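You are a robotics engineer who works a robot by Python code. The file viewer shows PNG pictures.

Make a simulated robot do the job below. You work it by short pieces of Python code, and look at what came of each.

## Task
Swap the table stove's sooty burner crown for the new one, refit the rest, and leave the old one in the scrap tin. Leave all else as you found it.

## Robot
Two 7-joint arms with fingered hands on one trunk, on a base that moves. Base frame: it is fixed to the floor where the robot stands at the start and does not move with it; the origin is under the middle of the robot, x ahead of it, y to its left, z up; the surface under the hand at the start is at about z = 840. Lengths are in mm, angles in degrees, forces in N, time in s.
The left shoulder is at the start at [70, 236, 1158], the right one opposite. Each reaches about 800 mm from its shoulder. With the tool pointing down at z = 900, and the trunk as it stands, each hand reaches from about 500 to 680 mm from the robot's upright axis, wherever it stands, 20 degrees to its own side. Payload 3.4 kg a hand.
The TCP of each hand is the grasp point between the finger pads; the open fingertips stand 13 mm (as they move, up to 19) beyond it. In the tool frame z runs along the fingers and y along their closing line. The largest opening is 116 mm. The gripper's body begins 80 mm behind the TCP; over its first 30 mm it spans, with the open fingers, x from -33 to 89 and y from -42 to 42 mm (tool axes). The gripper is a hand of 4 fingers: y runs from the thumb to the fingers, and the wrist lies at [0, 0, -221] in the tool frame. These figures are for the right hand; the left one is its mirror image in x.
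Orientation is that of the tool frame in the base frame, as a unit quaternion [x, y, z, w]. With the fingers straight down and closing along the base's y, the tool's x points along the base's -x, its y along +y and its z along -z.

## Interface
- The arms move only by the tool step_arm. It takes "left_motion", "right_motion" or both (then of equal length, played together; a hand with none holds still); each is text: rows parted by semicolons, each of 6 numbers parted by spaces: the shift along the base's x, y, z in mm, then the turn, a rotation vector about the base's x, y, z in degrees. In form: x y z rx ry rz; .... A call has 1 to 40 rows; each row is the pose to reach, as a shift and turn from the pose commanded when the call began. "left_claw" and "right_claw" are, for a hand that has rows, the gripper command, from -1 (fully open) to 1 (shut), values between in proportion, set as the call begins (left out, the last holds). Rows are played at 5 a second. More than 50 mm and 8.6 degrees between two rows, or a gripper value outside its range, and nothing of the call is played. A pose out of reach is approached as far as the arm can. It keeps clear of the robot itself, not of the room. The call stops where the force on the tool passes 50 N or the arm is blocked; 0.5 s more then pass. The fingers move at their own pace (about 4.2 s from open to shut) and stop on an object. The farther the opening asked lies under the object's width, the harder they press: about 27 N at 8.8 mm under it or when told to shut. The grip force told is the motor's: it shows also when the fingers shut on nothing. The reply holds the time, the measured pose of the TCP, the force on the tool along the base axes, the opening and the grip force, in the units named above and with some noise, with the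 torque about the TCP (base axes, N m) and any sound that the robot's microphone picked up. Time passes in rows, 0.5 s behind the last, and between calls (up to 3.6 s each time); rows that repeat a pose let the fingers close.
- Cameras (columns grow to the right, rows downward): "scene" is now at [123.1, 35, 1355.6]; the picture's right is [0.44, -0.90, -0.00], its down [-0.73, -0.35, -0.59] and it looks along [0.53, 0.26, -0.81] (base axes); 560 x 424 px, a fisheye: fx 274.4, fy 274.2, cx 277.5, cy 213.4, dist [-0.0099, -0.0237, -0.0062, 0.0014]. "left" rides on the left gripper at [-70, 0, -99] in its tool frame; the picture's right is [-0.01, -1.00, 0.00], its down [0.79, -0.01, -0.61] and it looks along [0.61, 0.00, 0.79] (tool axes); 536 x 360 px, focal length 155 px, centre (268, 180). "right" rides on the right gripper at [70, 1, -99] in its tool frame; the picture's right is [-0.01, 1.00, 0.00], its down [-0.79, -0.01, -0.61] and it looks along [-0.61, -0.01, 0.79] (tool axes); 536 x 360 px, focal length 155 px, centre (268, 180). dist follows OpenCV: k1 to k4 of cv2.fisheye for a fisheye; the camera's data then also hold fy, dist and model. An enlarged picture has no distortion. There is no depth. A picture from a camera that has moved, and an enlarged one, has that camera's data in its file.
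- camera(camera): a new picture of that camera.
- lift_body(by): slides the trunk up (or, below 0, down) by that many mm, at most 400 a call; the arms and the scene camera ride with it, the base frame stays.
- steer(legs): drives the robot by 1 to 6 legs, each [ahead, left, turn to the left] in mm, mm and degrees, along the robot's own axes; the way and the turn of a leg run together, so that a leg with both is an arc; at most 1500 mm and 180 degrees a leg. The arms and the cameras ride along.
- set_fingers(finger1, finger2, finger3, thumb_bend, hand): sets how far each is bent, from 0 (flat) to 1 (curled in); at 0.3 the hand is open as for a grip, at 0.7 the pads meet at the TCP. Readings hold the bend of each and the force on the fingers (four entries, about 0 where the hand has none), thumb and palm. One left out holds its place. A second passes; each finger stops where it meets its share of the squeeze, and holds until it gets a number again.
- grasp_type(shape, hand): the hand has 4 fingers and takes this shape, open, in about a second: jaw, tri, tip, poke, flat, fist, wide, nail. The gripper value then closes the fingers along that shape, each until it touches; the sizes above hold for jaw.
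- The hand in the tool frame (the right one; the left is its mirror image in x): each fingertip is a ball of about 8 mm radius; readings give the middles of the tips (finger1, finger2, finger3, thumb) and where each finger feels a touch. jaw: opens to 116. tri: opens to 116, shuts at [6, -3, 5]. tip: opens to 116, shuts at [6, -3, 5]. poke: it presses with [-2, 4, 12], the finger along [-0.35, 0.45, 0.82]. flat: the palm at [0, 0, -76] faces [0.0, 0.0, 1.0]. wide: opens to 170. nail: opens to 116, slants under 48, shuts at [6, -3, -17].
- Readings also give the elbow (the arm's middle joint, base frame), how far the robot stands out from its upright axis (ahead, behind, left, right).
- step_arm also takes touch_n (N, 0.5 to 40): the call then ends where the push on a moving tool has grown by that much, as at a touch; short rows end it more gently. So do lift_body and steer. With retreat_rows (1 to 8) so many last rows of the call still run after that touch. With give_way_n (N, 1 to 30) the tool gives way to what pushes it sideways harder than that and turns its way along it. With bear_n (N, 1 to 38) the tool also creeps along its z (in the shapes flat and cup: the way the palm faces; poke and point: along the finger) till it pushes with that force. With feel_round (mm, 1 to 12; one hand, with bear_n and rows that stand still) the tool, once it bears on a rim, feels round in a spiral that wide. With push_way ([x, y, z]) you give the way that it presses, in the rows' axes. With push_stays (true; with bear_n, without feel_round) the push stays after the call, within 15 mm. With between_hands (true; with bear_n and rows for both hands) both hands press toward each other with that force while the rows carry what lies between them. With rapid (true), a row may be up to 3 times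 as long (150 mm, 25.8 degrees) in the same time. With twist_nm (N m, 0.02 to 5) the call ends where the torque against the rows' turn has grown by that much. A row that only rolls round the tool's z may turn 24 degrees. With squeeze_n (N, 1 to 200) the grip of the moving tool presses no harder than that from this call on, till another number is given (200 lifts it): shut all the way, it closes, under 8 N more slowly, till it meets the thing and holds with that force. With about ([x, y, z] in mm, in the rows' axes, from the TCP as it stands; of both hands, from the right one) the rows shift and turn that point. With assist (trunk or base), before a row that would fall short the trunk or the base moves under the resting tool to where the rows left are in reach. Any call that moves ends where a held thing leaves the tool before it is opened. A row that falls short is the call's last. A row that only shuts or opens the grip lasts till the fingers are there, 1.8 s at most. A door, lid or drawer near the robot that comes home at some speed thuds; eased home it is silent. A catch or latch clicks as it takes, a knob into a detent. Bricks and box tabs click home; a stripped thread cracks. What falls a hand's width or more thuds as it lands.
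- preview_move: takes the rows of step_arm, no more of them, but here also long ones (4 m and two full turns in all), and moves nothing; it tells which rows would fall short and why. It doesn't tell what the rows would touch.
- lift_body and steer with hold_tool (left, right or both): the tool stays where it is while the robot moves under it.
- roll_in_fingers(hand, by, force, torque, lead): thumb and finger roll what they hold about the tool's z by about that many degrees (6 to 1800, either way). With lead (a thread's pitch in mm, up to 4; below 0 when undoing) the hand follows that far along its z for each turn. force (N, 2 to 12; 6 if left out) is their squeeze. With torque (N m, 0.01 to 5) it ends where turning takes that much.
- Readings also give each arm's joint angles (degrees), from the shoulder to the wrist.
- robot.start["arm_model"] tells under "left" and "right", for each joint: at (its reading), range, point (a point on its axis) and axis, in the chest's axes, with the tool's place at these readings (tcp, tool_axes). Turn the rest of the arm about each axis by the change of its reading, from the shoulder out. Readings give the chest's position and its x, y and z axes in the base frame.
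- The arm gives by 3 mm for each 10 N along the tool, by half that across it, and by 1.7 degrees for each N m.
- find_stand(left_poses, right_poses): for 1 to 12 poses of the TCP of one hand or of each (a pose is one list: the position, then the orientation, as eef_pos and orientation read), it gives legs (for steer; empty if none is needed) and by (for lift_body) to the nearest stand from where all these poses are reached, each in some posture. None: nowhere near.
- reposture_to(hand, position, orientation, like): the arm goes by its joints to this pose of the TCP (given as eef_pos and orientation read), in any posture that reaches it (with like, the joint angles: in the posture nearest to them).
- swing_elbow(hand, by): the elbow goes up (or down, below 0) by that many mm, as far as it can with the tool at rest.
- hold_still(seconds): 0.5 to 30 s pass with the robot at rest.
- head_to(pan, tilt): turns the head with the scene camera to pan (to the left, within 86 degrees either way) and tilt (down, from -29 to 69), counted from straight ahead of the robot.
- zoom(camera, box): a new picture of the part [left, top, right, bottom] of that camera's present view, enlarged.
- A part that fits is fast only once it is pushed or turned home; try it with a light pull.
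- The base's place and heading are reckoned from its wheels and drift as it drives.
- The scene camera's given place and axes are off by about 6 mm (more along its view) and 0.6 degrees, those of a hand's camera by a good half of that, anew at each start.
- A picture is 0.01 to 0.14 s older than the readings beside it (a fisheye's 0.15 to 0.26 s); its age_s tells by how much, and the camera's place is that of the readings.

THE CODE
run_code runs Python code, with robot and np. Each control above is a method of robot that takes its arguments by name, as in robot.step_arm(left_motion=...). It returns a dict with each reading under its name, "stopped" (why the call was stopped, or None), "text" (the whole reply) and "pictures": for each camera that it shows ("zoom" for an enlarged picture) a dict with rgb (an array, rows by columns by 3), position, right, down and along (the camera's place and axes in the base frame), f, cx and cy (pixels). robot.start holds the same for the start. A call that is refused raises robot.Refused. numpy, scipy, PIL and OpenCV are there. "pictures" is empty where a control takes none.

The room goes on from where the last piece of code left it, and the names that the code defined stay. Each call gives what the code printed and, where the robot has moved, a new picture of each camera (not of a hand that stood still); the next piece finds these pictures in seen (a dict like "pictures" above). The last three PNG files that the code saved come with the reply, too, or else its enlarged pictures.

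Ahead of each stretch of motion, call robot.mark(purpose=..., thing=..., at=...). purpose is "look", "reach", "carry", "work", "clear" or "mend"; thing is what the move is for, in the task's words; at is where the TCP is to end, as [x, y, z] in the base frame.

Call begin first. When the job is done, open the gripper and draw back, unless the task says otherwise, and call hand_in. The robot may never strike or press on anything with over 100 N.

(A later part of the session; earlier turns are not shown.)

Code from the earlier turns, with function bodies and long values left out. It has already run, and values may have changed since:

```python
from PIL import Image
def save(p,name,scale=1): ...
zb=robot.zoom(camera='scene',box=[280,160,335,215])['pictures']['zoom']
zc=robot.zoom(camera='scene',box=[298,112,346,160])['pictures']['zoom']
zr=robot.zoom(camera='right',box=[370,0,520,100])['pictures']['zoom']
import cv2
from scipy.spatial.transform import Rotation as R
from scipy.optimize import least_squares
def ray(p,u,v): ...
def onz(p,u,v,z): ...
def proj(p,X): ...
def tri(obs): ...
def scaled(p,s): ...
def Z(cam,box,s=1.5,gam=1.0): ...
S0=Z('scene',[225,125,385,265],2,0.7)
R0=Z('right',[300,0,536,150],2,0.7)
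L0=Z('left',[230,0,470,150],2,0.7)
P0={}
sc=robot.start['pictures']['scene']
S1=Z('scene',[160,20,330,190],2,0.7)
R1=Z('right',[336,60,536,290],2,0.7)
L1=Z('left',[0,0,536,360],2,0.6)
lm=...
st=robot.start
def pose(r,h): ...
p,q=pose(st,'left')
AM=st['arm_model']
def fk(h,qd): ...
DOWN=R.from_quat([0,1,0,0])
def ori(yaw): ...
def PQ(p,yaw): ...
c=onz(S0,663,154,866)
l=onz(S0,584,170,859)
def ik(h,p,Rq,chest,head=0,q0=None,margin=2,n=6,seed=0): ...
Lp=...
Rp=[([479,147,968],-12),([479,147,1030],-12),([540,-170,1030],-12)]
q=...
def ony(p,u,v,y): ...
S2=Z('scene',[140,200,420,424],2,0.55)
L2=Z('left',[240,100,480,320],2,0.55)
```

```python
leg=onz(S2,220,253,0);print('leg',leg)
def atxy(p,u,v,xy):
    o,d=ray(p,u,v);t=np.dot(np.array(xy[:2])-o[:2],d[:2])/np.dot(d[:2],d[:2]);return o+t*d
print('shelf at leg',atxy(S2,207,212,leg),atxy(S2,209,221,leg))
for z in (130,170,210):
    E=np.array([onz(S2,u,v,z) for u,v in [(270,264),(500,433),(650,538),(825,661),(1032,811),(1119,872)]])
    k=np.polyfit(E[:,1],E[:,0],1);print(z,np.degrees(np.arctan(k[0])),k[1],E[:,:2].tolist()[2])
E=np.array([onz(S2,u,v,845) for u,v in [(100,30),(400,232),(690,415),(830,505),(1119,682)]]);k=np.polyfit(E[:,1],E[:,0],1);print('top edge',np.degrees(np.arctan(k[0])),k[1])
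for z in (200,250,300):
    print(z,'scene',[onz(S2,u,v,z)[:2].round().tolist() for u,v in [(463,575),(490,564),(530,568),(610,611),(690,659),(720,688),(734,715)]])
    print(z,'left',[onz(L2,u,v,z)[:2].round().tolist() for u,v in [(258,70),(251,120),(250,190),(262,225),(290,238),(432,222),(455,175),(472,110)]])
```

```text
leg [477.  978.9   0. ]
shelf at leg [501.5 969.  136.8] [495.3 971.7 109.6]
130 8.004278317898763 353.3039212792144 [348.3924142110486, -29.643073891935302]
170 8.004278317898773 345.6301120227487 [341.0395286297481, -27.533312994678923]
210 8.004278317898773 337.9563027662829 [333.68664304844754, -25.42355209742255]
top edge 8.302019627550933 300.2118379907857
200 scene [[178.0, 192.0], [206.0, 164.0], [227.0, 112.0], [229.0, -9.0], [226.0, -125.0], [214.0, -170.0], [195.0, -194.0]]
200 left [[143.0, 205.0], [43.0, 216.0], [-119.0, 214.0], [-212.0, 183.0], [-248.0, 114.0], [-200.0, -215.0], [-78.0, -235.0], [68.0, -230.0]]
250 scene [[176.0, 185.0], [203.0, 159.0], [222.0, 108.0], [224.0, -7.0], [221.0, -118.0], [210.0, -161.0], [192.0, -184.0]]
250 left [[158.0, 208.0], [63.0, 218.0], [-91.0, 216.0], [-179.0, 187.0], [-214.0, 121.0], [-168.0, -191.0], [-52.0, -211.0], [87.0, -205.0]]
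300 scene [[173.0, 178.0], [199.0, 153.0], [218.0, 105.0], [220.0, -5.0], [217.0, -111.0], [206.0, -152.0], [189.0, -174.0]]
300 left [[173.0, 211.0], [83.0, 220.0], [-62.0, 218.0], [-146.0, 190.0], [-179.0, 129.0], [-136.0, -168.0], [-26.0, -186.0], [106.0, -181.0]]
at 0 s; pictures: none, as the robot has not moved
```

```python
def rod(a,t):
    K=np.array([[0,-a[2],a[1]],[a[2],0,-a[0]],[-a[1],a[0],0]]);return np.eye(3)+np.sin(t)*K+(1-np.cos(t))*K@K
AX={h:np.array(AM[h]['axis'])/np.linalg.norm(AM[h]['axis'],axis=1)[:,None] for h in AM}
PT={h:np.array(AM[h]['point']) for h in AM}
def fkj(h,q):
    m=AM[h];Rm=np.eye(3);t=np.zeros(3);P=np.zeros((7,3));A=np.zeros((7,3))
    for i in range(7):
        P[i]=Rm@PT[h][i]+t;A[i]=Rm@AX[h][i]
        Ri=rod(AX[h][i],np.radians(q[i]-m['at'][i]));t=t+Rm@(PT[h][i]-Ri@PT[h][i]);Rm=Rm@Ri
    e=Rm@np.array(m['tcp'])+t
    J=np.vstack([np.cross(A,e-P).T,200*A.T])*np.pi/180
    return e,Rm@np.array(m['tool_axes']).T,P,J
def ik2(h,p,Rq,chest,head,q0=None,it=60):
    rg=np.array(AM[h]['range']);mid=rg.mean(1);hw=(rg[:,1]-rg[:,0])/2
    Rc=rod([0,0,1],np.radians(head));pt=Rc.T@(np.array(p,float)-chest);Rt=Rc.T@Rq.as_matrix()
    q=np.array(q0 if q0 is not None else ([85,35,-80,90,80,-90,80] if h=='left' else [100,20,-95,90,-70,85,80]),float)
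    for k in range(it):
        e,Rm,P,J=fkj(h,q);err=np.r_[pt-e,200*R.from_matrix(Rt@Rm.T).as_rotvec()]
        Ji=J.T@np.linalg.inv(J@J.T+0.02*np.eye(6));g=-((q-mid)/hw)**5*(8 if k<it-8 else 0)
        dq=Ji@err+(np.eye(7)-Ji@J)@g;dq*=min(1,15/(np.abs(dq).max()+1e-9));q=np.clip(q+dq,rg[:,0],rg[:,1])
    e,Rm,P,J=fkj(h,q);err=np.r_[pt-e,200*R.from_matrix(Rt@Rm.T).as_rotvec()]
    return q,np.linalg.norm(err),P@Rc.T+chest,np.minimum(q-rg[:,0],rg[:,1]-q).min()
nT=np.array([np.cos(np.radians(8)),-np.sin(np.radians(8))]);tT=np.array([-nT[1],nT[0]])
cardpts=np.array([np.array([645,295,848.])*(1-s)+np.array([793,278,1107.])*s+np.r_[tT,0]*w for s in np.linspace(0,1,30) for w in np.linspace(0,320,20)])
def cardclear(P):
    S=np.array([P[3]*(1-s)+P[5]*s for s in np.linspace(0,1,20)]);return np.linalg.norm(S[:,None]-cardpts[None],axis=2).min()
keys=[('left',[479,147,945],-12),('left',[535,468,875],-12),('left',[762,198,868],-61),('right',[479,147,968],33),('right',[479,147,1030],33),('right',[469,98,968],78)]
for head in (-8,-18,-28,-38):
    ph=np.radians(-head-8);nb=349-25-(125*np.cos(ph)+115*np.sin(ph)+100)
    for tb in (100,170,240):
        b=nb*nT+tb*tT;ch=np.r_[b+[3,0],1158]
        out=[]
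        for i,(h,p_,y_) in enumerate(keys):
            q,e,P,mg=ik2(h,p_,ori(y_),ch,head);out.append('e%.0f m%.0f'%(e,mg)+(' elb%.0f card%.0f'%(q[3],cardclear(P)) if i==2 else ''))
        print(head,tb,b,out)
```

```text
-8 100 [112.   85.2] ['e0 m4', 'e0 m30', 'e0 m29 elb39 card82', 'e0 m18', 'e0 m18', 'e0 m29']
-8 170 [121.7 154.6] ['e9 m0', 'e0 m22', 'e0 m28 elb30 card81', 'e0 m32', 'e0 m33', 'e0 m30']
-8 240 [131.4 223.9] ['e18 m0', 'e0 m17', 'e9 m0 elb2 card82', 'e0 m28', 'e0 m31', 'e0 m21']
-18 100 [94.1 87.8] ['e0 m3', 'e0 m28', 'e0 m29 elb53 card79', 'e0 m5', 'e0 m5', 'e0 m16']
-18 170 [103.8 157.1] ['e19 m0', 'e0 m19', 'e0 m29 elb49 card76', 'e0 m20', 'e0 m20', 'e0 m30']
-18 240 [113.5 226.4] ['e32 m0', 'e0 m13', 'e0 m29 elb39 card75', 'e0 m34', 'e0 m34', 'e0 m34']
-28 100 [80.5 89.7] ['e0 m3', 'e0 m23', 'e0 m30 elb65 card78', 'e80 m0', 'e82 m0', 'e0 m2']
-28 170 [ 90.2 159. ] ['e27 m0', 'e0 m17', 'e0 m30 elb63 card74', 'e0 m6', 'e0 m6', 'e0 m17']
-28 240 [100.  228.3] ['e46 m0', 'e0 m10', 'e0 m29 elb56 card70', 'e0 m20', 'e0 m20', 'e0 m30']
-38 100 [71.6 90.9] ['e13 m0', 'e0 m9', 'e0 m32 elb74 card78', 'e183 m0', 'e182 m0', 'e101 m0']
-38 170 [ 81.3 160.2] ['e29 m0', 'e0 m11', 'e0 m31 elb74 card72', 'e71 m0', 'e73 m0', 'e0 m2']
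-38 240 [ 91.1 229.6] ['e57 m0', 'e0 m8', 'e0 m30 elb69 card67', 'e0 m6', 'e0 m5', 'e0 m15']
at 0 s; pictures: none, as the robot has not moved
```

```python
keys=[('left',[479,147,945],-12),('left',[479,147,1010],-12),('left',[425,385,860],-50),('left',[762,198,868],-61),('left',[762,198,990],-61),('right',[479,147,968],33),('right',[469,98,968],78),('right',[520,-180,1040],33)]
for head,tb,mar in ((-8,60,25),(-10,85,25),(-12,100,28)):
    ph=np.radians(-head-8);nb=349-mar-(125*np.cos(ph)+115*np.sin(ph)+100)
    b=nb*nT+tb*tT;ch=np.r_[b+[3,0],1158];print(head,tb,b)
    for i,(h,p_,y_) in enumerate(keys):
        q,e,P,mg=ik2(h,p_,ori(y_),ch,head);print('  ',h,p_,q,round(e),round(mg),P[3],round(cardclear(P)))
```

```text
-8 60 [106.4  45.6]
   left [479, 147, 945] [ 93.9  53.9 -92.5 129.9  92.3 -89.  161.9] 0 10 [ 418.5  445.8 1170.3] 322
   left [479, 147, 1010] [112.   52.9 -98.  127.9 106.4 -89.5 160. ] 0 12 [ 409.5  443.8 1225.7] 354
   left [425, 385, 860] [ 54.  110.5 -77.5 138.9  81.4 -66.9  79.5] 0 5 [ 192.9  539.8 1204.5] 316
   left [762, 198, 868] [ 79.6  21.2 -81.1  39.4  80.  -85.9  54.8] 0 29 [ 477.5  304.5 1115.9] 83
   left [762, 198, 990] [ 94.   22.1 -86.7  40.8  88.9 -96.1  55.7] 0 19 [ 479.5  308.3 1179.6] 135
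   right [479, 147, 968] [ 107.6  -13.1 -100.4   78.5  -69.8   79.9  137.2] 0 10 [ 401.5 -144.6 1232.7] 342
   right [469, 98, 968] [106.5  -2.  -98.8  92.1 -73.5  80.4  95.4] 0 21 [ 407.3 -197.4 1231.8] 371
   right [520, -180, 1040] [ 114.9   45.6 -101.3  106.4  -71.4   91.9  108.4] 0 23 [ 309.6 -399.7 1242.5] 555
-10 85 [106.   70.9]
   left [479, 147, 945] [ 94.8  51.1 -93.4 129.2  92.7 -88.4 166. ] 0 6 [ 439.7  449.3 1173.7] 317
   left [479, 147, 1010] [113.6  50.  -99.6 127.2 107.4 -87.9 163.6] 0 8 [ 428.4  447.7 1233.8] 351
   left [425, 385, 860] [ 53.4 110.6 -77.6 142.3  79.7 -66.9  85.2] 0 2 [ 209.6  561.8 1205.3] 316
   left [762, 198, 868] [ 79.6  22.5 -81.7  42.5  80.5 -85.9  58.7] 0 29 [ 485.1  323.2 1115.7] 82
   left [762, 198, 990] [ 94.3  23.4 -87.5  43.8  89.8 -95.9  59.5] 0 19 [ 487.2  326.6 1180.2] 134
   right [479, 147, 968] [ 108.3  -10.4 -100.8   82.2  -69.7   79.2  135.9] 0 13 [ 395.  -142.2 1236.8] 342
   right [469, 98, 968] [106.7   0.6 -99.   94.8 -73.7  80.2  93.4] 0 24 [ 397.1 -194.9 1233.2] 371
   right [520, -180, 1040] [ 114.3   46.  -101.2  104.2  -72.1   92.4  103.9] 0 23 [ 293.2 -382.4 1240. ] 555
-12 100 [101.3  86.7]
   left [479, 147, 945] [ 94.9  50.4 -93.5 128.4  92.8 -88.2 167.9] 0 4 [ 449.9  450.4 1174.3] 314
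   left [479, 147, 1010] [ 114.    49.2 -100.2  126.4  107.6  -87.5  165.4] 0 7 [ 438.   449.1 1236. ] 348
   left [425, 385, 860] [ 53.1 111.  -77.8 143.8  78.9 -66.7  88.5] 0 0 [ 220.6  573.6 1206.6] 316
   left [762, 198, 868] [ 79.5  23.6 -81.7  43.1  80.6 -85.9  60.2] 0 29 [ 488.6  330.6 1115.7] 81
   left [762, 198, 990] [ 94.3  24.4 -87.6  44.4  89.9 -95.9  61. ] 0 19 [ 490.8  333.9 1180.2] 134
   right [479, 147, 968] [ 107.9   -9.9 -100.6   82.3  -70.2   79.5  133.6] 0 13 [ 383.4 -138.8 1235.2] 342
   right [469, 98, 968] [106.5   1.1 -99.1  94.4 -73.9  80.4  90.7] 0 24 [ 383.1 -191.3 1232.1] 371
   right [520, -180, 1040] [ 113.8   44.1 -101.5  100.5  -72.3   92.3  100.1] 0 23 [ 280.2 -367.  1240.3] 555
at 0 s; pictures: none, as the robot has not moved
```

```python
ZB0=scaled(zb,1.5);ZC0=scaled(zc,1.5);ZR0=scaled(zr,1.5)
robot.mark(purpose='reach',thing='pan support of the table stove',at=[646,-130,1143])
r=robot.steer(legs=[[100,60,-9]]);print(r['text'])
```

```text
time_s: 5.1
left_eef_pos: [482.9, 249.6, 1096.5]
left_orientation: [0.063, 0.998, 0.0, 0.0]
left_wrist_force: [0.0, 0.3, -0.7]
left_torque: [0.01, 0.0, 0.01]
left_grip_width: 115.8
left_finger_force: 0.1
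left_shape: jaw
left_bend: [0.3, 0.3, 0.3, 0.3]
left_finger forces: [0.1, 0.1, 0.0, 0.0, 0.0, 0.0]
left_fingertips: [[-18.9, 66.2, 4.1], [19.5, 65.5, 5.0], [19.1, -65.8, 4.3], [-18.7, -65.5, 4.7]]
left_joint angles: [94.3, 65.3, -63.0, 120.2, 108.4, -115.2, 149.5]
left_elbow: [349.8, 486.5, 1181.9]
right_eef_pos: [627.0, -122.4, 1140.4]
right_orientation: [0.065, 0.998, 0.0, -0.002]
right_wrist_force: [0.0, 0.1, 0.6]
right_torque: [0.0, 0.01, 0.0]
right_grip_width: 116.0
right_finger_force: 0.1
right_shape: jaw
right_bend: [0.3, 0.3, 0.3, 0.3]
right_finger forces: [0.1, 0.1, 0.0, 0.0, 0.0, 0.0]
right_fingertips: [[19.2, 66.0, 5.1], [-18.7, 66.6, 5.1], [-18.9, -65.6, 5.3], [19.2, -65.7, 5.2]]
right_joint angles: [104.7, 9.8, -71.5, 49.3, -92.5, 115.3, 131.4]
right_elbow: [379.5, -254.5, 1237.9]
trunk travel left (down, up): [-665.0, 275.0]
robot x, y, heading: [83.1, 40.9, -7.4]
stands out: [612.0, 263.0, 546.0, 330.0]
chest position: [85.7, 44.5, 1158.1]
chest axes: [[0.9919, -0.1272, -0.0029], [0.1272, 0.9919, -0.0009], [0.003, 0.0005, 1.0]]
head pan, tilt: [26.0, 53.7]
stops so far: 1
stopped in leg 1: the robot was blocked (the scanner: something stands in the base's way); the commanded pose is now the measured one
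at 5 s; pictures: scene, right, left
```

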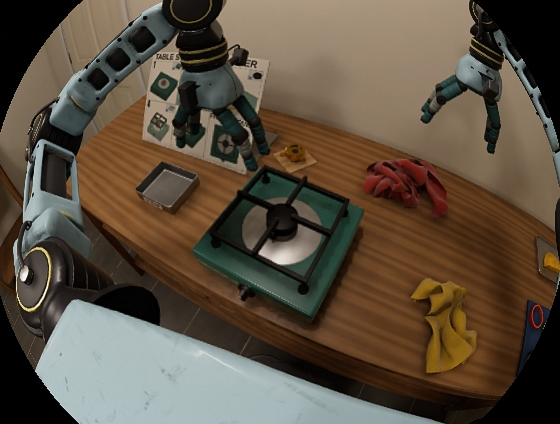

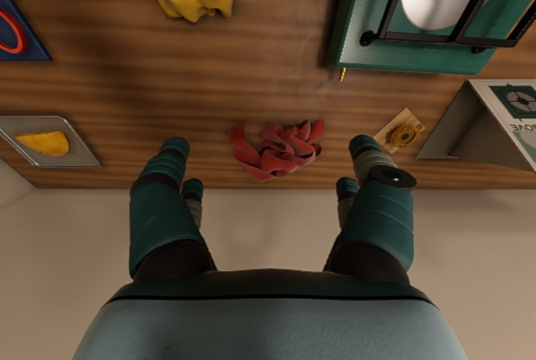

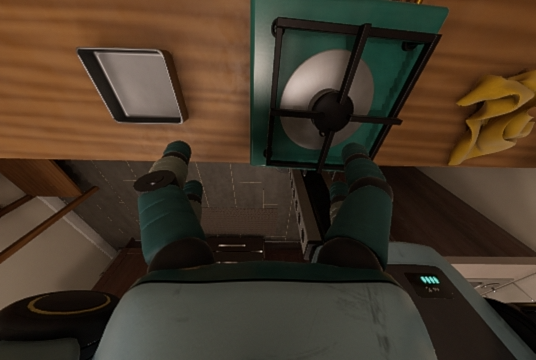

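```python
r1=r
S3=Z('scene',[195,135,375,315],2,0.7); save(S3,'z1.png')
L3=Z('left',[230,0,480,180],2,0.7); save(L3,'z2.png')
R3=Z('right',[300,0,536,165],2,0.7); save(R3,'z3.png')
```

```text
at 5 s; pictures: z1.png, z2.png, z3.png
```

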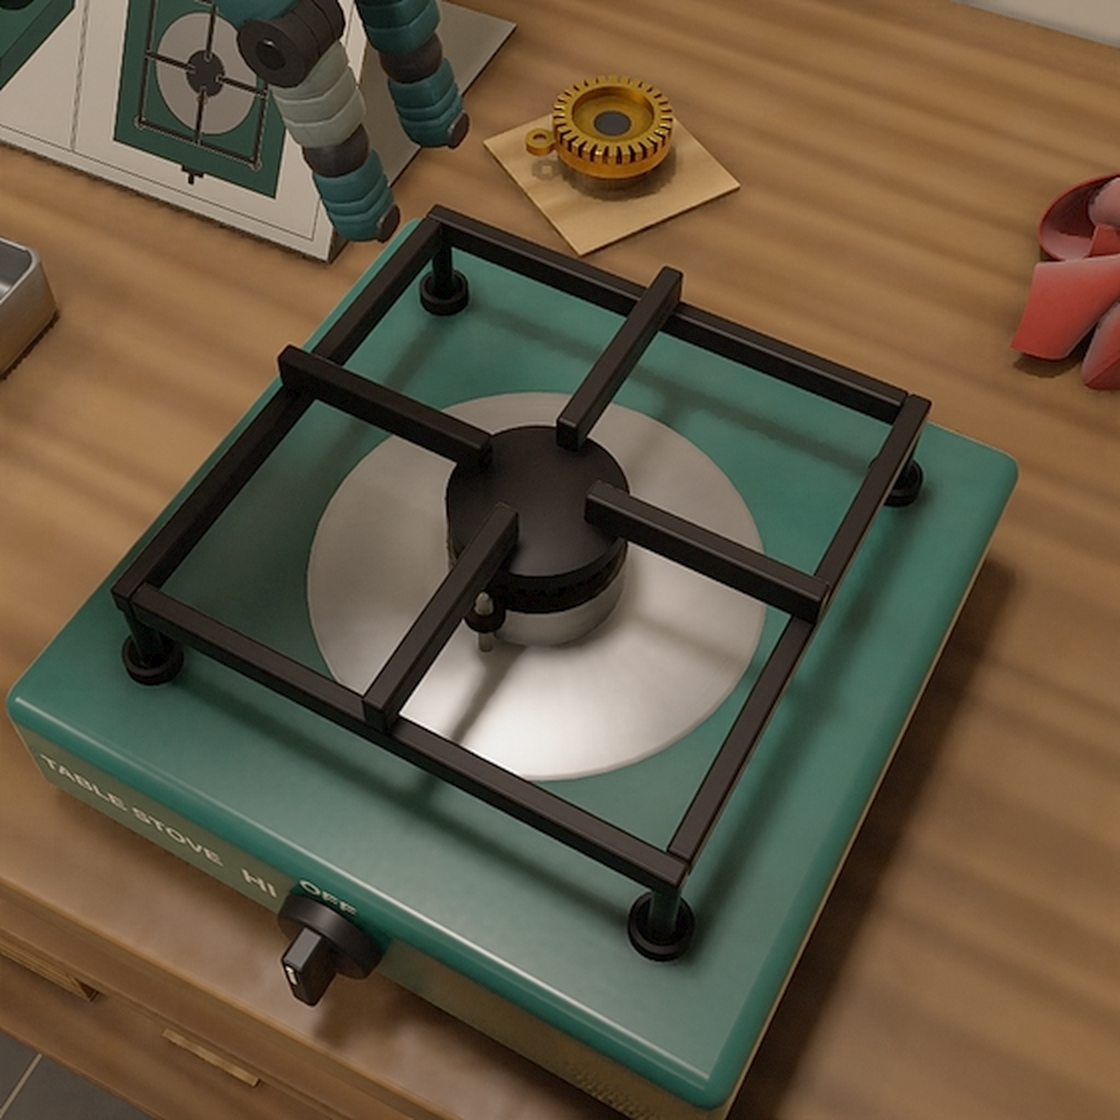

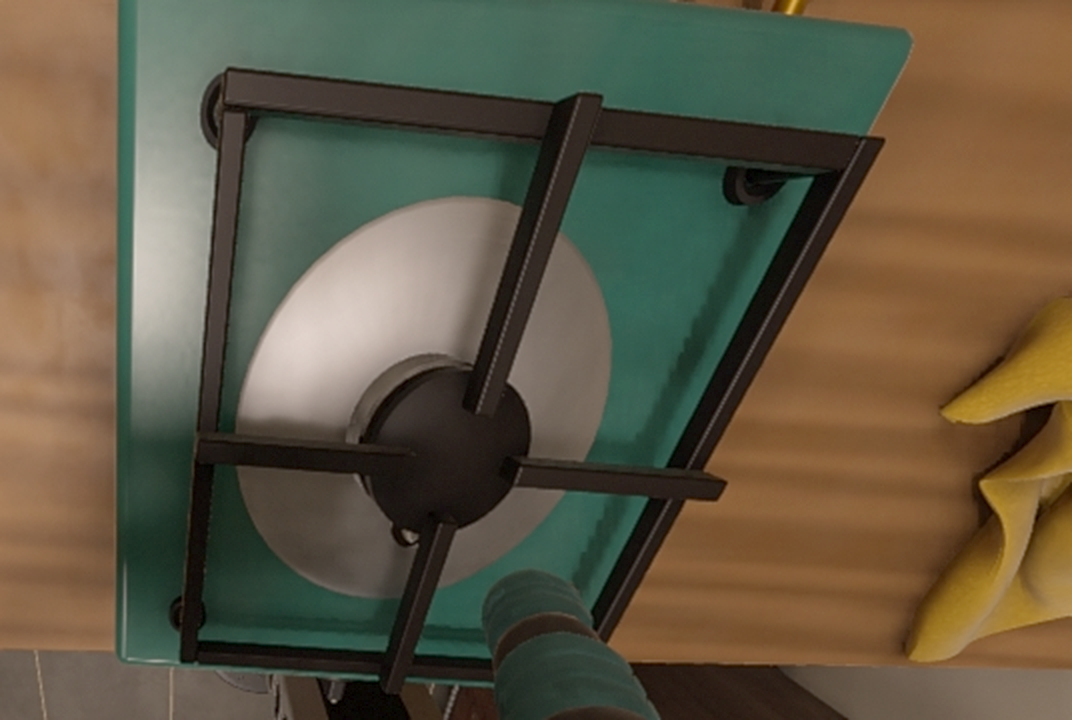

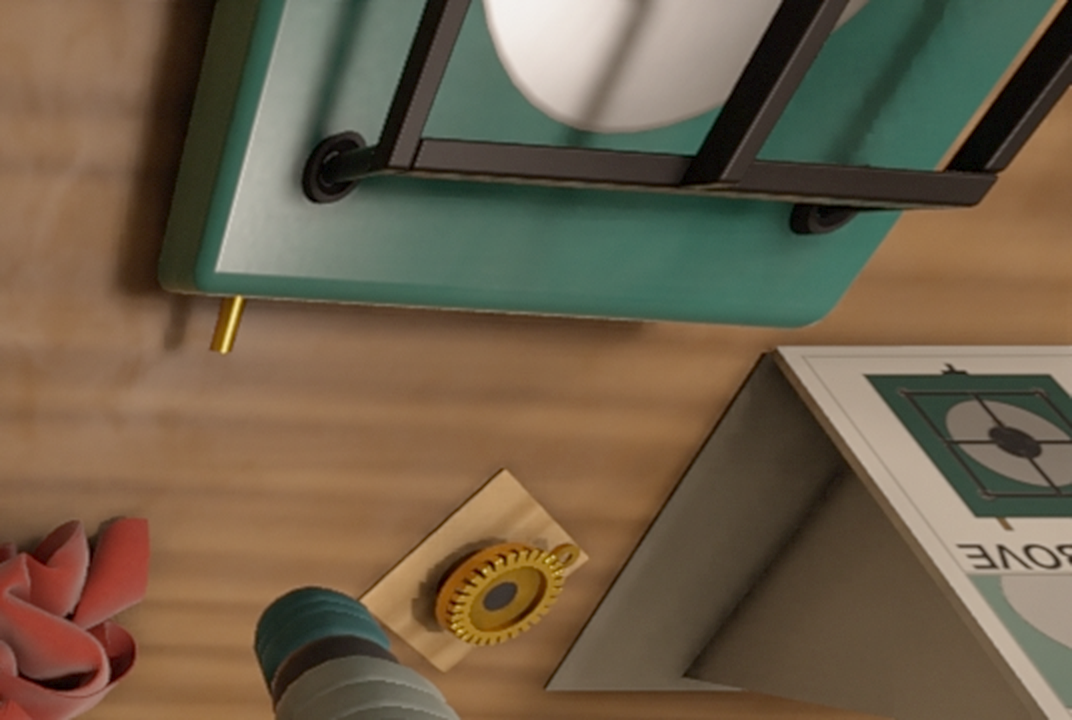

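```python
S4=Z('scene',[272,132,318,178],2,0.8); save(S4,'z1.png')
R4=Z('right',[370,105,440,160],2,0.8); save(R4,'z2.png')
S5=Z('scene',[138,42,275,178],2,0.8); save(S5,'z3.png')
```

```text
at 5 s; pictures: z1.png, z2.png, z3.png
```

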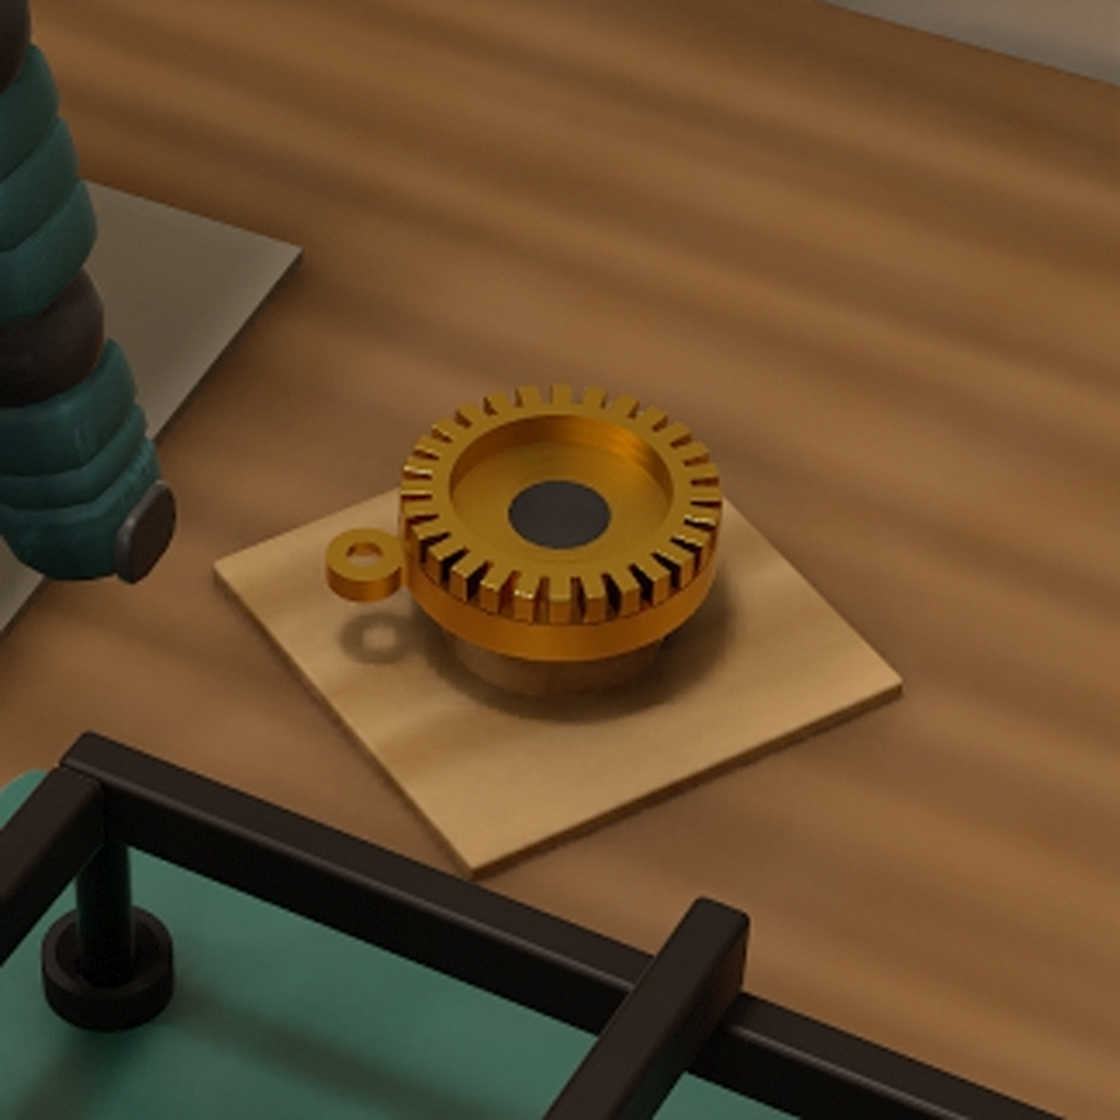

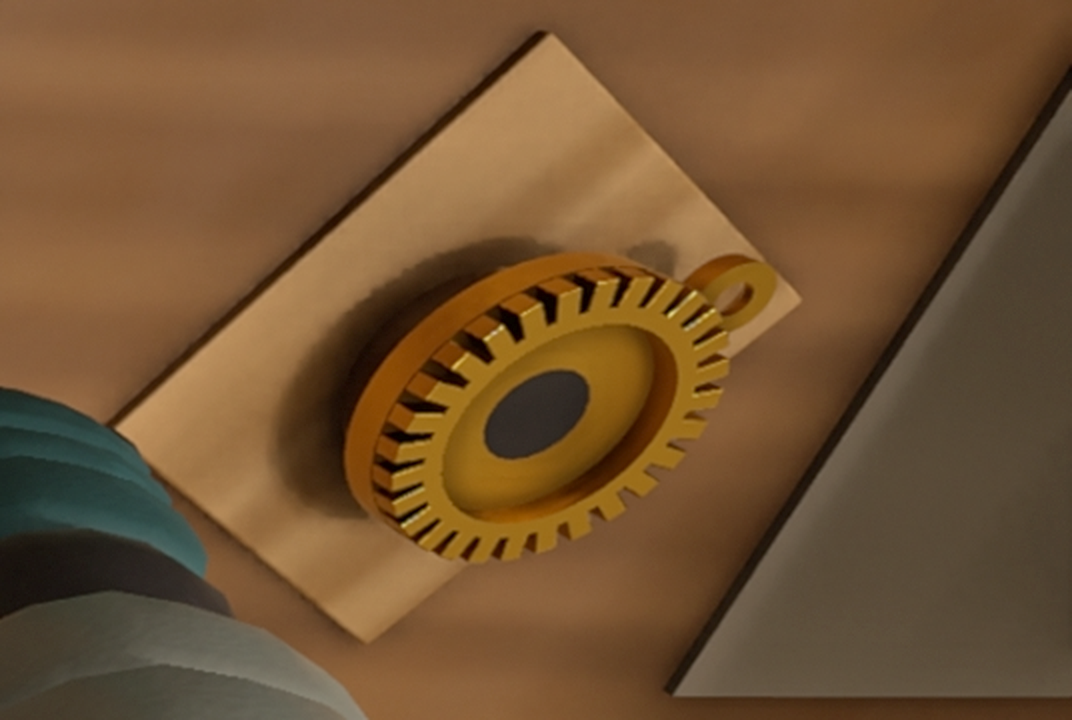

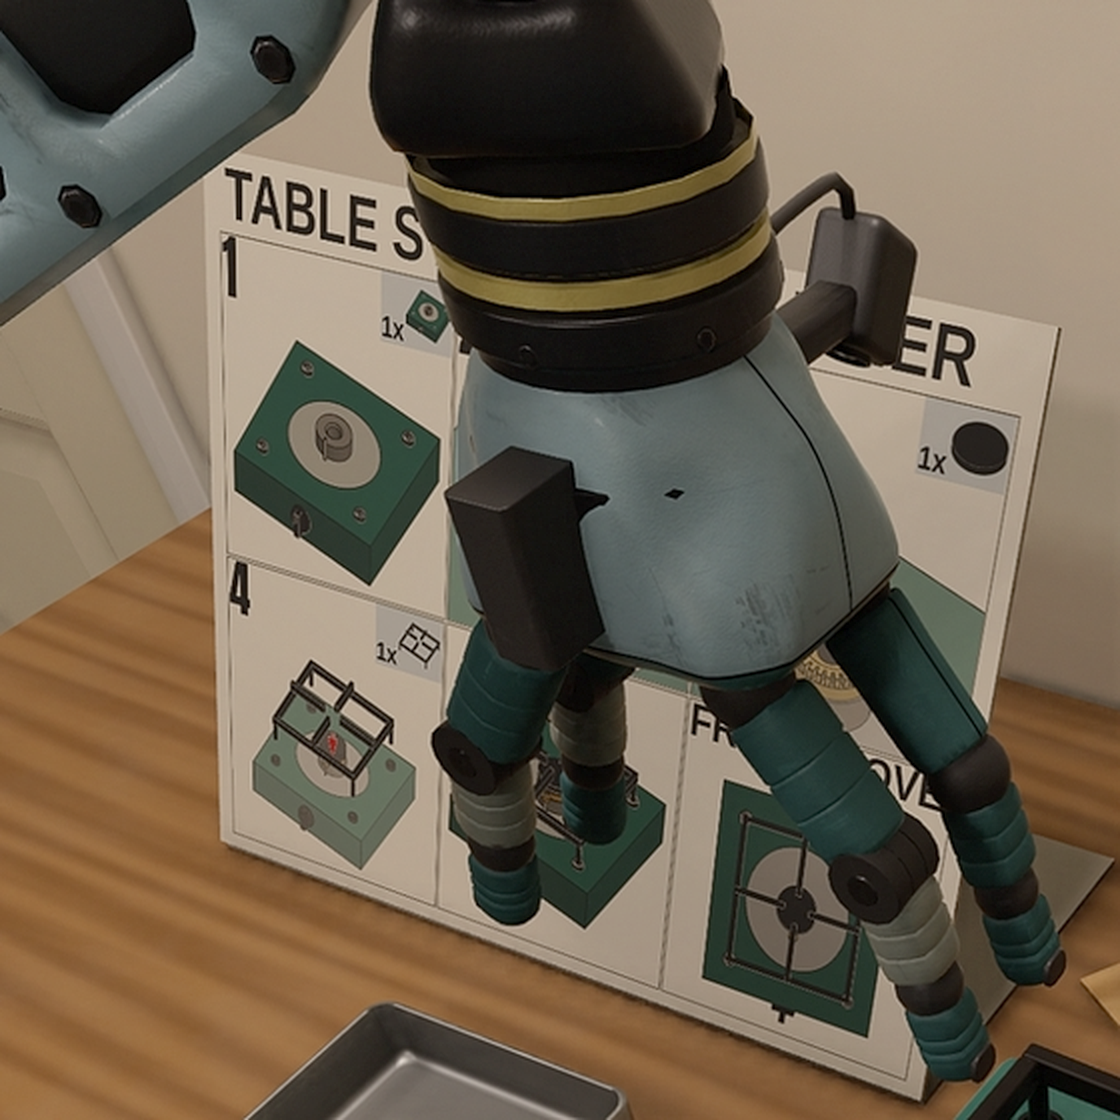

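```python
def tag(cam,ep,*ps):
    for p in ps: p['cam']=cam;p['ep']=ep
tag('scene',0,S0,S1,S2,ZB0,ZC0);tag('right',0,R0,R1,ZR0);tag('left',0,L0,L1,L2)
tag('scene',1,S3,S4,S5);tag('right',1,R3,R4);tag('left',1,L3)
OBS=[]
def add(p,**kw):
    for k,uv in kw.items(): OBS.append((k,p,uv[0],uv[1],uv[2] if len(uv)>2 else 1.5))
add(S0,front_in=(519,481),front_out=(364,641),right_in=(606,467),right_out=(838,586),left_in=(502,415),left_out=(304,314),back_in=(586,404),back_out=(714,272),FL=(112,523),FR=(655,842),BR=(972,430),BL=(471,198),ign=(483,576,3),cupFL=(140,605,3),cupFR=(631,906,3),cupBR=(930,519,3),cupBL=(469,294,3),matL=(523,179),matR=(793,243),disc=(662,163),lug=(584,171),cardbase=(569,65))
add(R0,front_in=(757,125),right_in=(640,199),right_out=(397,135),left_in=(754,229),left_out=(966,286),back_in=(641,294),back_out=(467,545),BR=(215,489),BL=(655,578),ign=(712,68,4),cupBR=(185,458,3))
add(L0,front_in=(588,178),front_out=(452,500),right_in=(704,97),right_out=(980,181),left_in=(561,47),FL=(153,428),FR=(696,550),ign=(505,263,4),cupFL=(163,397,3),cupFR=(632,502,4))
add(S1,cardTR=(937,344),tinBR=(559,897,4),tinFR=(422,1024,4),tinFL=(250,924,4));add(R1,cardTR=(869,638),tinBR=(949,166,4));add(L1,tinFR=(311,66,3),tinFL=(110,27,3))
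add(S3,front_in=(508,506),front_out=(373,702),right_in=(594,486),right_out=(826,588),left_in=(487,440),left_out=(284,350),back_in=(568,418),back_out=(673,269),FL=(112,592),FR=(676,884),BR=(931,402),BL=(436,205),ign=(484,597,3),cupFL=(151,658,3),cupFR=(661,926,3),cupBR=(896,477,3),cupBL=(444,290,3))
add(L3,front_in=(447,523),front_out=(391,693),right_in=(518,476),right_out=(723,490),left_in=(413,463),left_out=(196,452),back_in=(485,414),back_out=(591,94),FL=(181,661),BR=(885,139),BL=(226,68),cupBR=(753,180,4),cupBL=(228,111,3),cupFL=(187,613,3))
add(R3,back_out=(728,182),BR=(388,168),BL=(977,206),cupBR=(338,167,3))
add(S4,matL=(214,566,3),matF=(472,870,3),matR=(902,683,3),disc=(560,514,3),lug=(364,552,3),cardbase=(301,248,3))
add(R4,matF=(551,33,3),matL=(801,299,3),matR=(113,428,3),disc=(536,414,3),lug=(735,296,3),cardbase=(673,695,3))
add(S5,cardTR=(1058,326))
CAL={c:np.zeros(6) for c in ('scene','left','right')};DR=np.zeros(3)
def cor(p,cal=None,dr=None,ex=None):
    cal=cal or CAL;dr=DR if dr is None else dr
    c=cal[p['cam']];M=np.array([p['right'],p['down'],p['along']]).T
    pos=np.array(p['position'])+M@c[:3];M=M@cv2.Rodrigues(np.radians(c[3:]))[0]
    if ex is not None: pos=pos+ex[:3];M=cv2.Rodrigues(np.radians(ex[3:]))[0]@M
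    if p['ep']==0:
        Rz=rod([0,0,1],np.radians(dr[2]));pos=Rz@pos+[dr[0],dr[1],0];M=Rz@M
    q=dict(p);q['position']=pos;q['right'],q['down'],q['along']=M.T;return q
LEVEL=[['FL','FR','BR','BL'],['front_in','front_out','right_in','right_out','left_in','left_out','back_in','back_out'],['cupFL','cupFR','cupBR','cupBL'],['matL','matF','matR']]
def BA(show=True):
    global DR,LM,EX
    names=sorted({o[0] for o in OBS if sum(1 for x in OBS if x[0]==o[0])>1})
    X0=np.array([tri([(cor(p),u,v) for k,p,u,v,s in OBS if k==n])[0] for n in names]);ix={n:i for i,n in enumerate(names)}
    pics=[];[pics.append(o[1]) for o in OBS if not any(o[1] is p for p in pics)]
    views=sorted({(p['cam'],p['ep']) for p in pics})
    G=[(p,[ix[o[0]] for o in OBS if o[1] is p and o[0] in ix],np.array([o[2:5] for o in OBS if o[1] is p and o[0] in ix])) for p in pics]
    nv=len(views)
    def un(x): return {'scene':x[:6],'left':x[6:12],'right':x[12:18]},x[18:21],x[21:21+6*nv].reshape(-1,6),x[21+6*nv:].reshape(-1,3)
    def f(x):
        cal,dr,ex,X=un(x);res=[]
        for p,ii,uv in G:
            if len(ii): res.append(((proj(cor(p,cal,dr,ex[views.index((p['cam'],p['ep']))]),X[ii])-uv[:,:2])/uv[:,2:]).ravel())
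        res+=[cal['scene']/[4,4,6,.4,.4,.4],cal['left']/[2.2,2.2,3,.25,.25,.25],cal['right']/[2.2,2.2,3,.25,.25,.25],dr/[3,3,.4],(ex/[.5,.5,.5,.1,.1,.1]).ravel()]
        for g in LEVEL:
            z=X[[ix[n] for n in g if n in ix],2];res.append((z-z.mean())/.2)
        return np.concatenate(res)
    s=least_squares(f,np.r_[np.zeros(21+6*nv),X0.ravel()])
    cal,DR,ex,X=un(s.x);CAL.update(cal);LM=dict(zip(names,X));EX=dict(zip(views,ex))
    sd=np.sqrt(np.diag(np.linalg.inv(s.jac.T@s.jac)))
    print('chi2',2*s.cost,'n',len(s.fun)-len(s.x))
    with np.printoptions(precision=2): print(CAL,DR,'\nsd',sd[:21])
    if show:
        for n in names: print(n,LM[n],sd[21+6*nv:].reshape(-1,3)[ix[n]])
BA()
```

```text
chi2 95.67949481114374 n 136
{'scene': array([-0.27,  3.23, -1.3 ,  0.11, -0.45,  0.25]), 'left': array([ 0.54,  0.37, -2.25,  0.18,  0.18, -0.08]), 'right': array([ 0.88, -0.13,  1.55, -0.21, -0.2 ,  0.12])} [-0.54  0.2   0.04] 
sd [2.14 2.25 2.85 0.15 0.18 0.16 1.97 1.78 1.9  0.18 0.16 0.17 1.93 1.77 1.94 0.17 0.16 0.18 0.91 0.94 0.1 ]
BL [591.1 224.7 957.2] [1.9 2.1 2.8]
BR [555.5  38.3 957.1] [1.8 1.6 2.8]
FL [404.6 259.8 957.2] [2.  2.2 2.8]
FR [369.8  74.1 957.3] [2.1 1.6 2.8]
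back_in [499.2 146.  971.5] [1.8 1.7 2.7]
back_out [573.4 131.4 971.3] [1.8 1.7 2.7]
cardTR [ 800.2  284.8 1103.5] [3.3 2.7 2.4]
cardbase [839.7 278.2 842.7] [3.7 3.  4.1]
cupBL [587.8 222.2 916.3] [2.1 2.2 3.2]
cupBR [552.   42.  916.3] [1.9 1.7 3.2]
cupFL [407.5 256.8 916.2] [2.1 2.3 3.2]
cupFR [373.4  76.5 916.3] [2.2 1.7 3.2]
disc [753.5 201.8 868.1] [2.9 2.3 3.7]
front_in [462.2 152.9 971.2] [1.8 1.7 2.7]
front_out [387.7 167.2 971.4] [2.  1.8 2.7]
ign [446.3 156.3 942.2] [1.9 1.8 3. ]
left_in [484.1 167.7 971.4] [1.8 1.8 2.7]
left_out [498.2 242.6 971.4] [1.8 2.1 2.7]
lug [736.2 231.5 865.7] [2.8 2.5 3.7]
matF [690.6 197.4 843.2] [2.5 2.3 3.9]
matL [748.5 264.2 843.3] [2.9 2.7 3.9]
matR [757.7 139.1 843.3] [3.  2.1 3.9]
right_in [476.9 131.  971.4] [1.8 1.7 2.7]
right_out [463.1  56.  971.3] [1.8 1.6 2.7]
tinBR [589.6 410.9 876. ] [3.3 5.2 4.8]
tinFL [493.7 556.6 877.7] [3.2 6.7 6.4]
tinFR [476.  428.  869.2] [2.9 4.7 6.1]
at 5 s; pictures: none, as the robot has not moved
```

```python
def circ(c,rad,z=None,n=120):
    a=np.linspace(0,2*np.pi,n);return np.c_[c[0]+rad*np.cos(a),c[1]+rad*np.sin(a),np.full(n,c[2] if z is None else z)]
def ext(p,c,rad,z):
    uv=proj(p,circ(c,rad,z,360));return np.array([uv[:,0].min(),uv[:,0].max(),uv[:,1].min(),uv[:,1].max()])
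def fitext(p,c,e,r0,z0,fixr=False):
    e=np.array(e,float);m=~np.isnan(e)
    s=least_squares(lambda x:np.r_[(ext(p,c,x[0],x[1])-e)[m],(x[0]-r0)*(100 if fixr else 0)],[r0,z0]);return s.x,s.fun
def C(p): return cor(p,ex=EX.get((p['cam'],p['ep'])))
def over(p,curves,name,th=1):
    im=np.ascontiguousarray(p['rgb'].copy())
    for i,cv in enumerate(curves):
        uv=proj(p,cv);col=[(255,0,0),(0,255,0),(0,160,255),(255,255,0),(255,0,255),(0,255,255)][i%6]
        if len(uv)==1: cv2.drawMarker(im,tuple(int(round(x)) for x in uv[0]),col,cv2.MARKER_CROSS,14,1)
        else: cv2.polylines(im,[(uv*16).astype(np.int32)],False,col,th,cv2.LINE_AA,4)
    Image.fromarray(im).save(name)
N=np.nan;cN=LM['disc'];cS=np.array([480.4,149.3,0])
print('crown top',fitext(C(S4),cN,[400,722,385,598],27,874))
print('recess',fitext(C(S4),cN,[449,673,414,562],19,874))
print('band top',fitext(C(S4),cN,[N,N,N,623],27,868,True),'band bot',fitext(C(S4),cN,[N,N,N,661],27,860,True))
print('spigot',fitext(C(S4),cN,[452,668,N,697],18,845))
print('lug',fitext(C(S4),LM['lug'],[325,405,527,581],7,866),fitext(C(S4),LM['lug'],[346,384,541,566],3,866),fitext(C(S4),LM['lug'],[N,N,N,602],6.7,860,True))
print('cap top',fitext(C(ZB0),cS,[240,578,226,477],28,950))
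print('cap top',fitext(C(S3),cS,[446,629,425,577],28,950))
print('cap bot',fitext(C(ZB0),cS,[N,N,N,505],28,945,True),'crown bot',fitext(C(ZB0),cS,[N,N,N,559],27,935,True))
print('base',fitext(C(ZB0),cS,[N,N,N,630],28.5,915,True),'tray',fitext(C(S3),cS,[306,768,391,780],75,912))
ch=np.array(r1['chest position'])
for dz in (0,-40):
  for p_,y_ in (([753.5,202,870],-60),([753.5,202,930],-60),([753.5,202,990],-60),([480,149,945],-12),([480,149,1010],-12)):
    q,e,P,mg=ik2('left',p_,ori(y_),ch+[0,0,dz],-7.3);print(dz,p_,q,round(e,1),round(mg),P[3],round(cardclear(P)))
for p_,y_ in (([480,149,968],34),([480,149,1040],34),([471,100,968],79)):
    q,e,P,mg=ik2('right',p_,ori(y_),ch,-7.3);print(p_,q,round(e,1),round(mg),P[3])
S6=Z('scene',[256,194,310,248],2,0.5); tag('scene',1,S6); save(S6,'z1.png')
```

```text
crown top (array([ 27.7, 873.6]), array([ 0.7, -0. , -0.5,  0.6,  0. ]))
recess (array([ 19.2, 874.1]), array([ 0.6,  0.1, -0.4,  0.4,  0. ]))
band top (array([ 27. , 867.5]), array([-0.,  0.])) band bot (array([ 27. , 858.9]), array([0., 0.]))
spigot (array([ 19.3, 843.5]), array([-6.4, -5.9, -0.7,  0. ]))
lug (array([  6.9, 865.4]), array([ 0.9,  0.9, -0. ,  0. , -0. ])) (array([  3.3, 865.5]), array([ 1. ,  0.7, -0.2,  0.2,  0. ])) (array([  6.7, 860.5]), array([-0.,  0.]))
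cap top (array([ 29.4, 953.4]), array([ 0.1,  1.5,  1.1, -0.8,  0. ]))
cap top (array([ 29.2, 953. ]), array([-0. ,  1.5,  1. , -0.9,  0. ]))
cap bot (array([ 28. , 944.2]), array([-0.,  0.])) crown bot (array([ 27. , 928.4]), array([-0.,  0.]))
base (array([ 28.5, 910.1]), array([-0.,  0.])) tray (array([ 77.8, 912.3]), array([ 1.1,  1. , -0.1,  0.1,  0. ]))
0 [753.5, 202, 870] [ 81.2   8.3 -75.7  15.2  75.3 -85.1  43.7] 0.0 13 [ 453.6  246.7 1124.4] 82
0 [753.5, 202, 930] [ 86.8  13.6 -79.6  25.1  80.  -91.4  48.4] 0.0 23 [ 456.5  271.2 1149.1] 96
0 [753.5, 202, 990] [ 93.3  11.2 -80.2  20.4  81.4 -96.8  46.3] 0.0 18 [ 455.7  259.6 1179.8] 135
0 [480, 149, 945] [ 93.6  52.2 -92.5 124.2  92.2 -89.1 157.3] 0.0 15 [ 395.3  441.9 1170.1] 325
0 [480, 149, 1010] [110.1  51.1 -97.5 122.3 105.1 -90.3 155.6] 0.0 16 [ 387.9  439.5 1222.3] 356
-40 [753.5, 202, 870] [ 84.7  13.  -78.7  24.1  78.7 -89.5  47.9] 0.0 22 [ 456.   268.7 1099.6] 82
-40 [753.5, 202, 930] [ 91.1  12.8 -80.5  23.6  81.6 -95.   47.8] 0.0 20 [ 456.5  267.4 1129.2] 96
-40 [753.5, 202, 990] [ 97.9   5.6 -77.7   9.7  78.4 -99.7  41.3] 2.2 8 [ 450.7  233.5 1163.4] 136
-40 [480, 149, 945] [104.2  51.7 -95.9 123.4 100.4 -89.6 156.5] 0.0 16 [ 391.7  440.8 1163.5] 326
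-40 [480, 149, 1010] [118.2  49.9 -99.1 119.6 112.  -92.2 153.9] 0.0 18 [ 380.5  436.3 1208.8] 356
[480, 149, 968] [105.  -14.1 -99.6  72.  -71.8  82.3 132.3] 0.0 9 [ 382.3 -138.  1221.2]
[480, 149, 1040] [116.  -14.6 -98.6  68.2 -60.8  86.1 128.5] 0.0 8 [ 365.  -133.2 1268. ]
[471, 100, 968] [105.   -2.9 -98.9  86.1 -74.1  81.8  90.4] 0.0 20 [ 388.3 -191.2 1225. ]
at 5 s; pictures: z1.png
```

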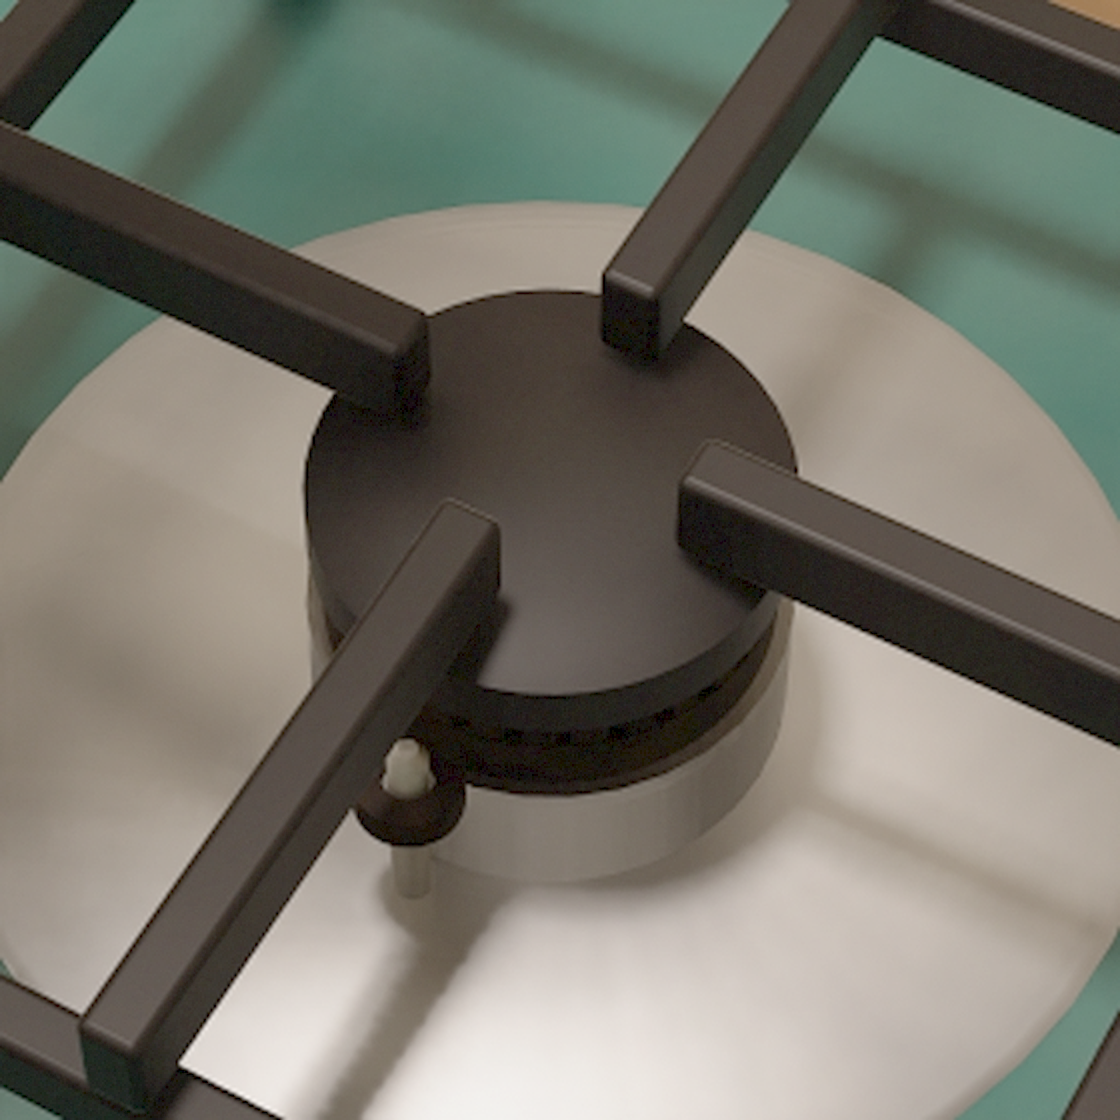

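```python
LAST=r1
CMD={h:list(pose(r1,h)) for h in ('left','right')}
def claw(w): return float(np.clip(1-2*w/116.,-1,1))
def dense(h,wps,rad=40):
    p0,R0_=CMD[h];W=[np.zeros(6)]
    for p_,o_ in wps:
        Ro=o_ if isinstance(o_,R) else ori(o_)
        W.append(np.r_[np.array(p_,float)-p0,np.degrees((Ro*R0_.inv()).as_rotvec())])
    pts=[W[0]]
    for i in range(1,len(W)-1):
        a,b,c=W[i-1],W[i],W[i+1];la=np.linalg.norm((b-a)[:3]);lc=np.linalg.norm((c-b)[:3]);rr=rad[i-1] if isinstance(rad,(list,tuple)) else rad
        A=b+(a-b)*min(.5,rr/max(la,1e-6));B=b+(c-b)*min(.5,rr/max(lc,1e-6))
        pts+=[(1-t)**2*A+2*t*(1-t)*b+t*t*B for t in np.linspace(0,1,12)]
    pts.append(W[-1]);pts=np.array(pts);d=np.diff(pts,axis=0)
    s=np.r_[0,np.cumsum(np.maximum(np.linalg.norm(d[:,:3],axis=1),5.5*np.linalg.norm(d[:,3:],axis=1))+1e-9)]
    return pts,s
def prof(n,ease):
    v=np.ones(n)
    if ease:
        k=min(3,n//2)
        for i in range(k): v[i]=v[-1-i]=(i+1)/(k+1)
    return np.cumsum(v)/v.sum(),v.max()/v.sum()
def plan(left=None,right=None,step=35,rad=40,ease=True,hold=0):
    D={h:dense(h,w,rad) for h,w in (('left',left),('right',right)) if w is not None}
    Lm=max(s[-1] for _,s in D.values());n=1
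    while prof(n,ease)[1]*Lm>step: n+=1
    u=prof(n,ease)[0];u=np.r_[u,np.ones(hold)]
    return {h:np.array([np.interp(u*s[-1],s,pts[:,j]) for j in range(6)]).T for h,(pts,s) in D.items()}
def txt(rows): return {h+'_motion':'; '.join(' '.join('%.2f'%x for x in r_) for r_ in rw) for h,rw in rows.items()}
def yawof(Rq): return (Rq*DOWN.inv()).as_euler('xyz',degrees=True)
def report(r,hs):
    print('t',r['time_s'],'stopped:',r['stopped'],'chest',r['chest position'])
    for h in hs:
        p_,q_=pose(r,h)
        print(h,'pos',p_,'rpy',np.round(yawof(q_),2).tolist(),'cmd',CMD[h][0],'F',r[h+'_wrist_force'],'T',r[h+'_torque'],'w',r[h+'_grip_width'],'gf',r[h+'_finger_force'],r[h+'_finger forces'])
        print('   tips',r[h+'_fingertips'],'q',r[h+'_joint angles'],'elbow',r[h+'_elbow'])
    known=tuple(k+':' for k in robot.start.keys())
    for l in r['text'].split('\n'):
        if not l.startswith(known): print('  |',l)
def play(rows,**kw):
    global LAST
    r=robot.step_arm(**txt(rows),**kw);LAST=r
    for h,rw in rows.items():
        if r['stopped'] or 'bear_n' in kw or 'give_way_n' in kw or 'now the measured' in r['text']: CMD[h]=list(pose(r,h))
        else: CMD[h]=[CMD[h][0]+rw[-1,:3],R.from_rotvec(np.radians(rw[-1,3:]))*CMD[h][1]]
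    report(r,rows.keys());return r
def pv(rows): print(robot.preview_move(**txt(rows))['text'])
G0=np.array([480.4,149.3]);GY=34.1
rows=plan(left=[([492,385,1060],-12)],right=[([*G0,1075],GY),([*G0,1012],GY)],step=38,rad=60)
print(len(rows['right']));pv(rows)
pv(plan(right=[([*G0,1075],GY),([*G0,972],GY),([*G0,1045],GY),([530,-170,1045],GY)],step=45,rad=5))
```

```text
13
every row is in reach
left fingertips at the last pose, as now bent (base frame): [[523.0, 445.0, 1055.0], [486.0, 453.0, 1055.0], [458.0, 323.0, 1056.0], [495.0, 315.0, 1056.0]]
right fingertips at the last pose, as now bent (base frame): [[427.0, 192.0, 1009.0], [458.0, 214.0, 1009.0], [532.0, 104.0, 1009.0], [501.0, 83.0, 1009.0]]
every row is in reach
right fingertips at the last pose, as now bent (base frame): [[476.0, -127.0, 1042.0], [508.0, -106.0, 1042.0], [582.0, -215.0, 1042.0], [551.0, -236.0, 1042.0]]
at 5 s; pictures: scene
```

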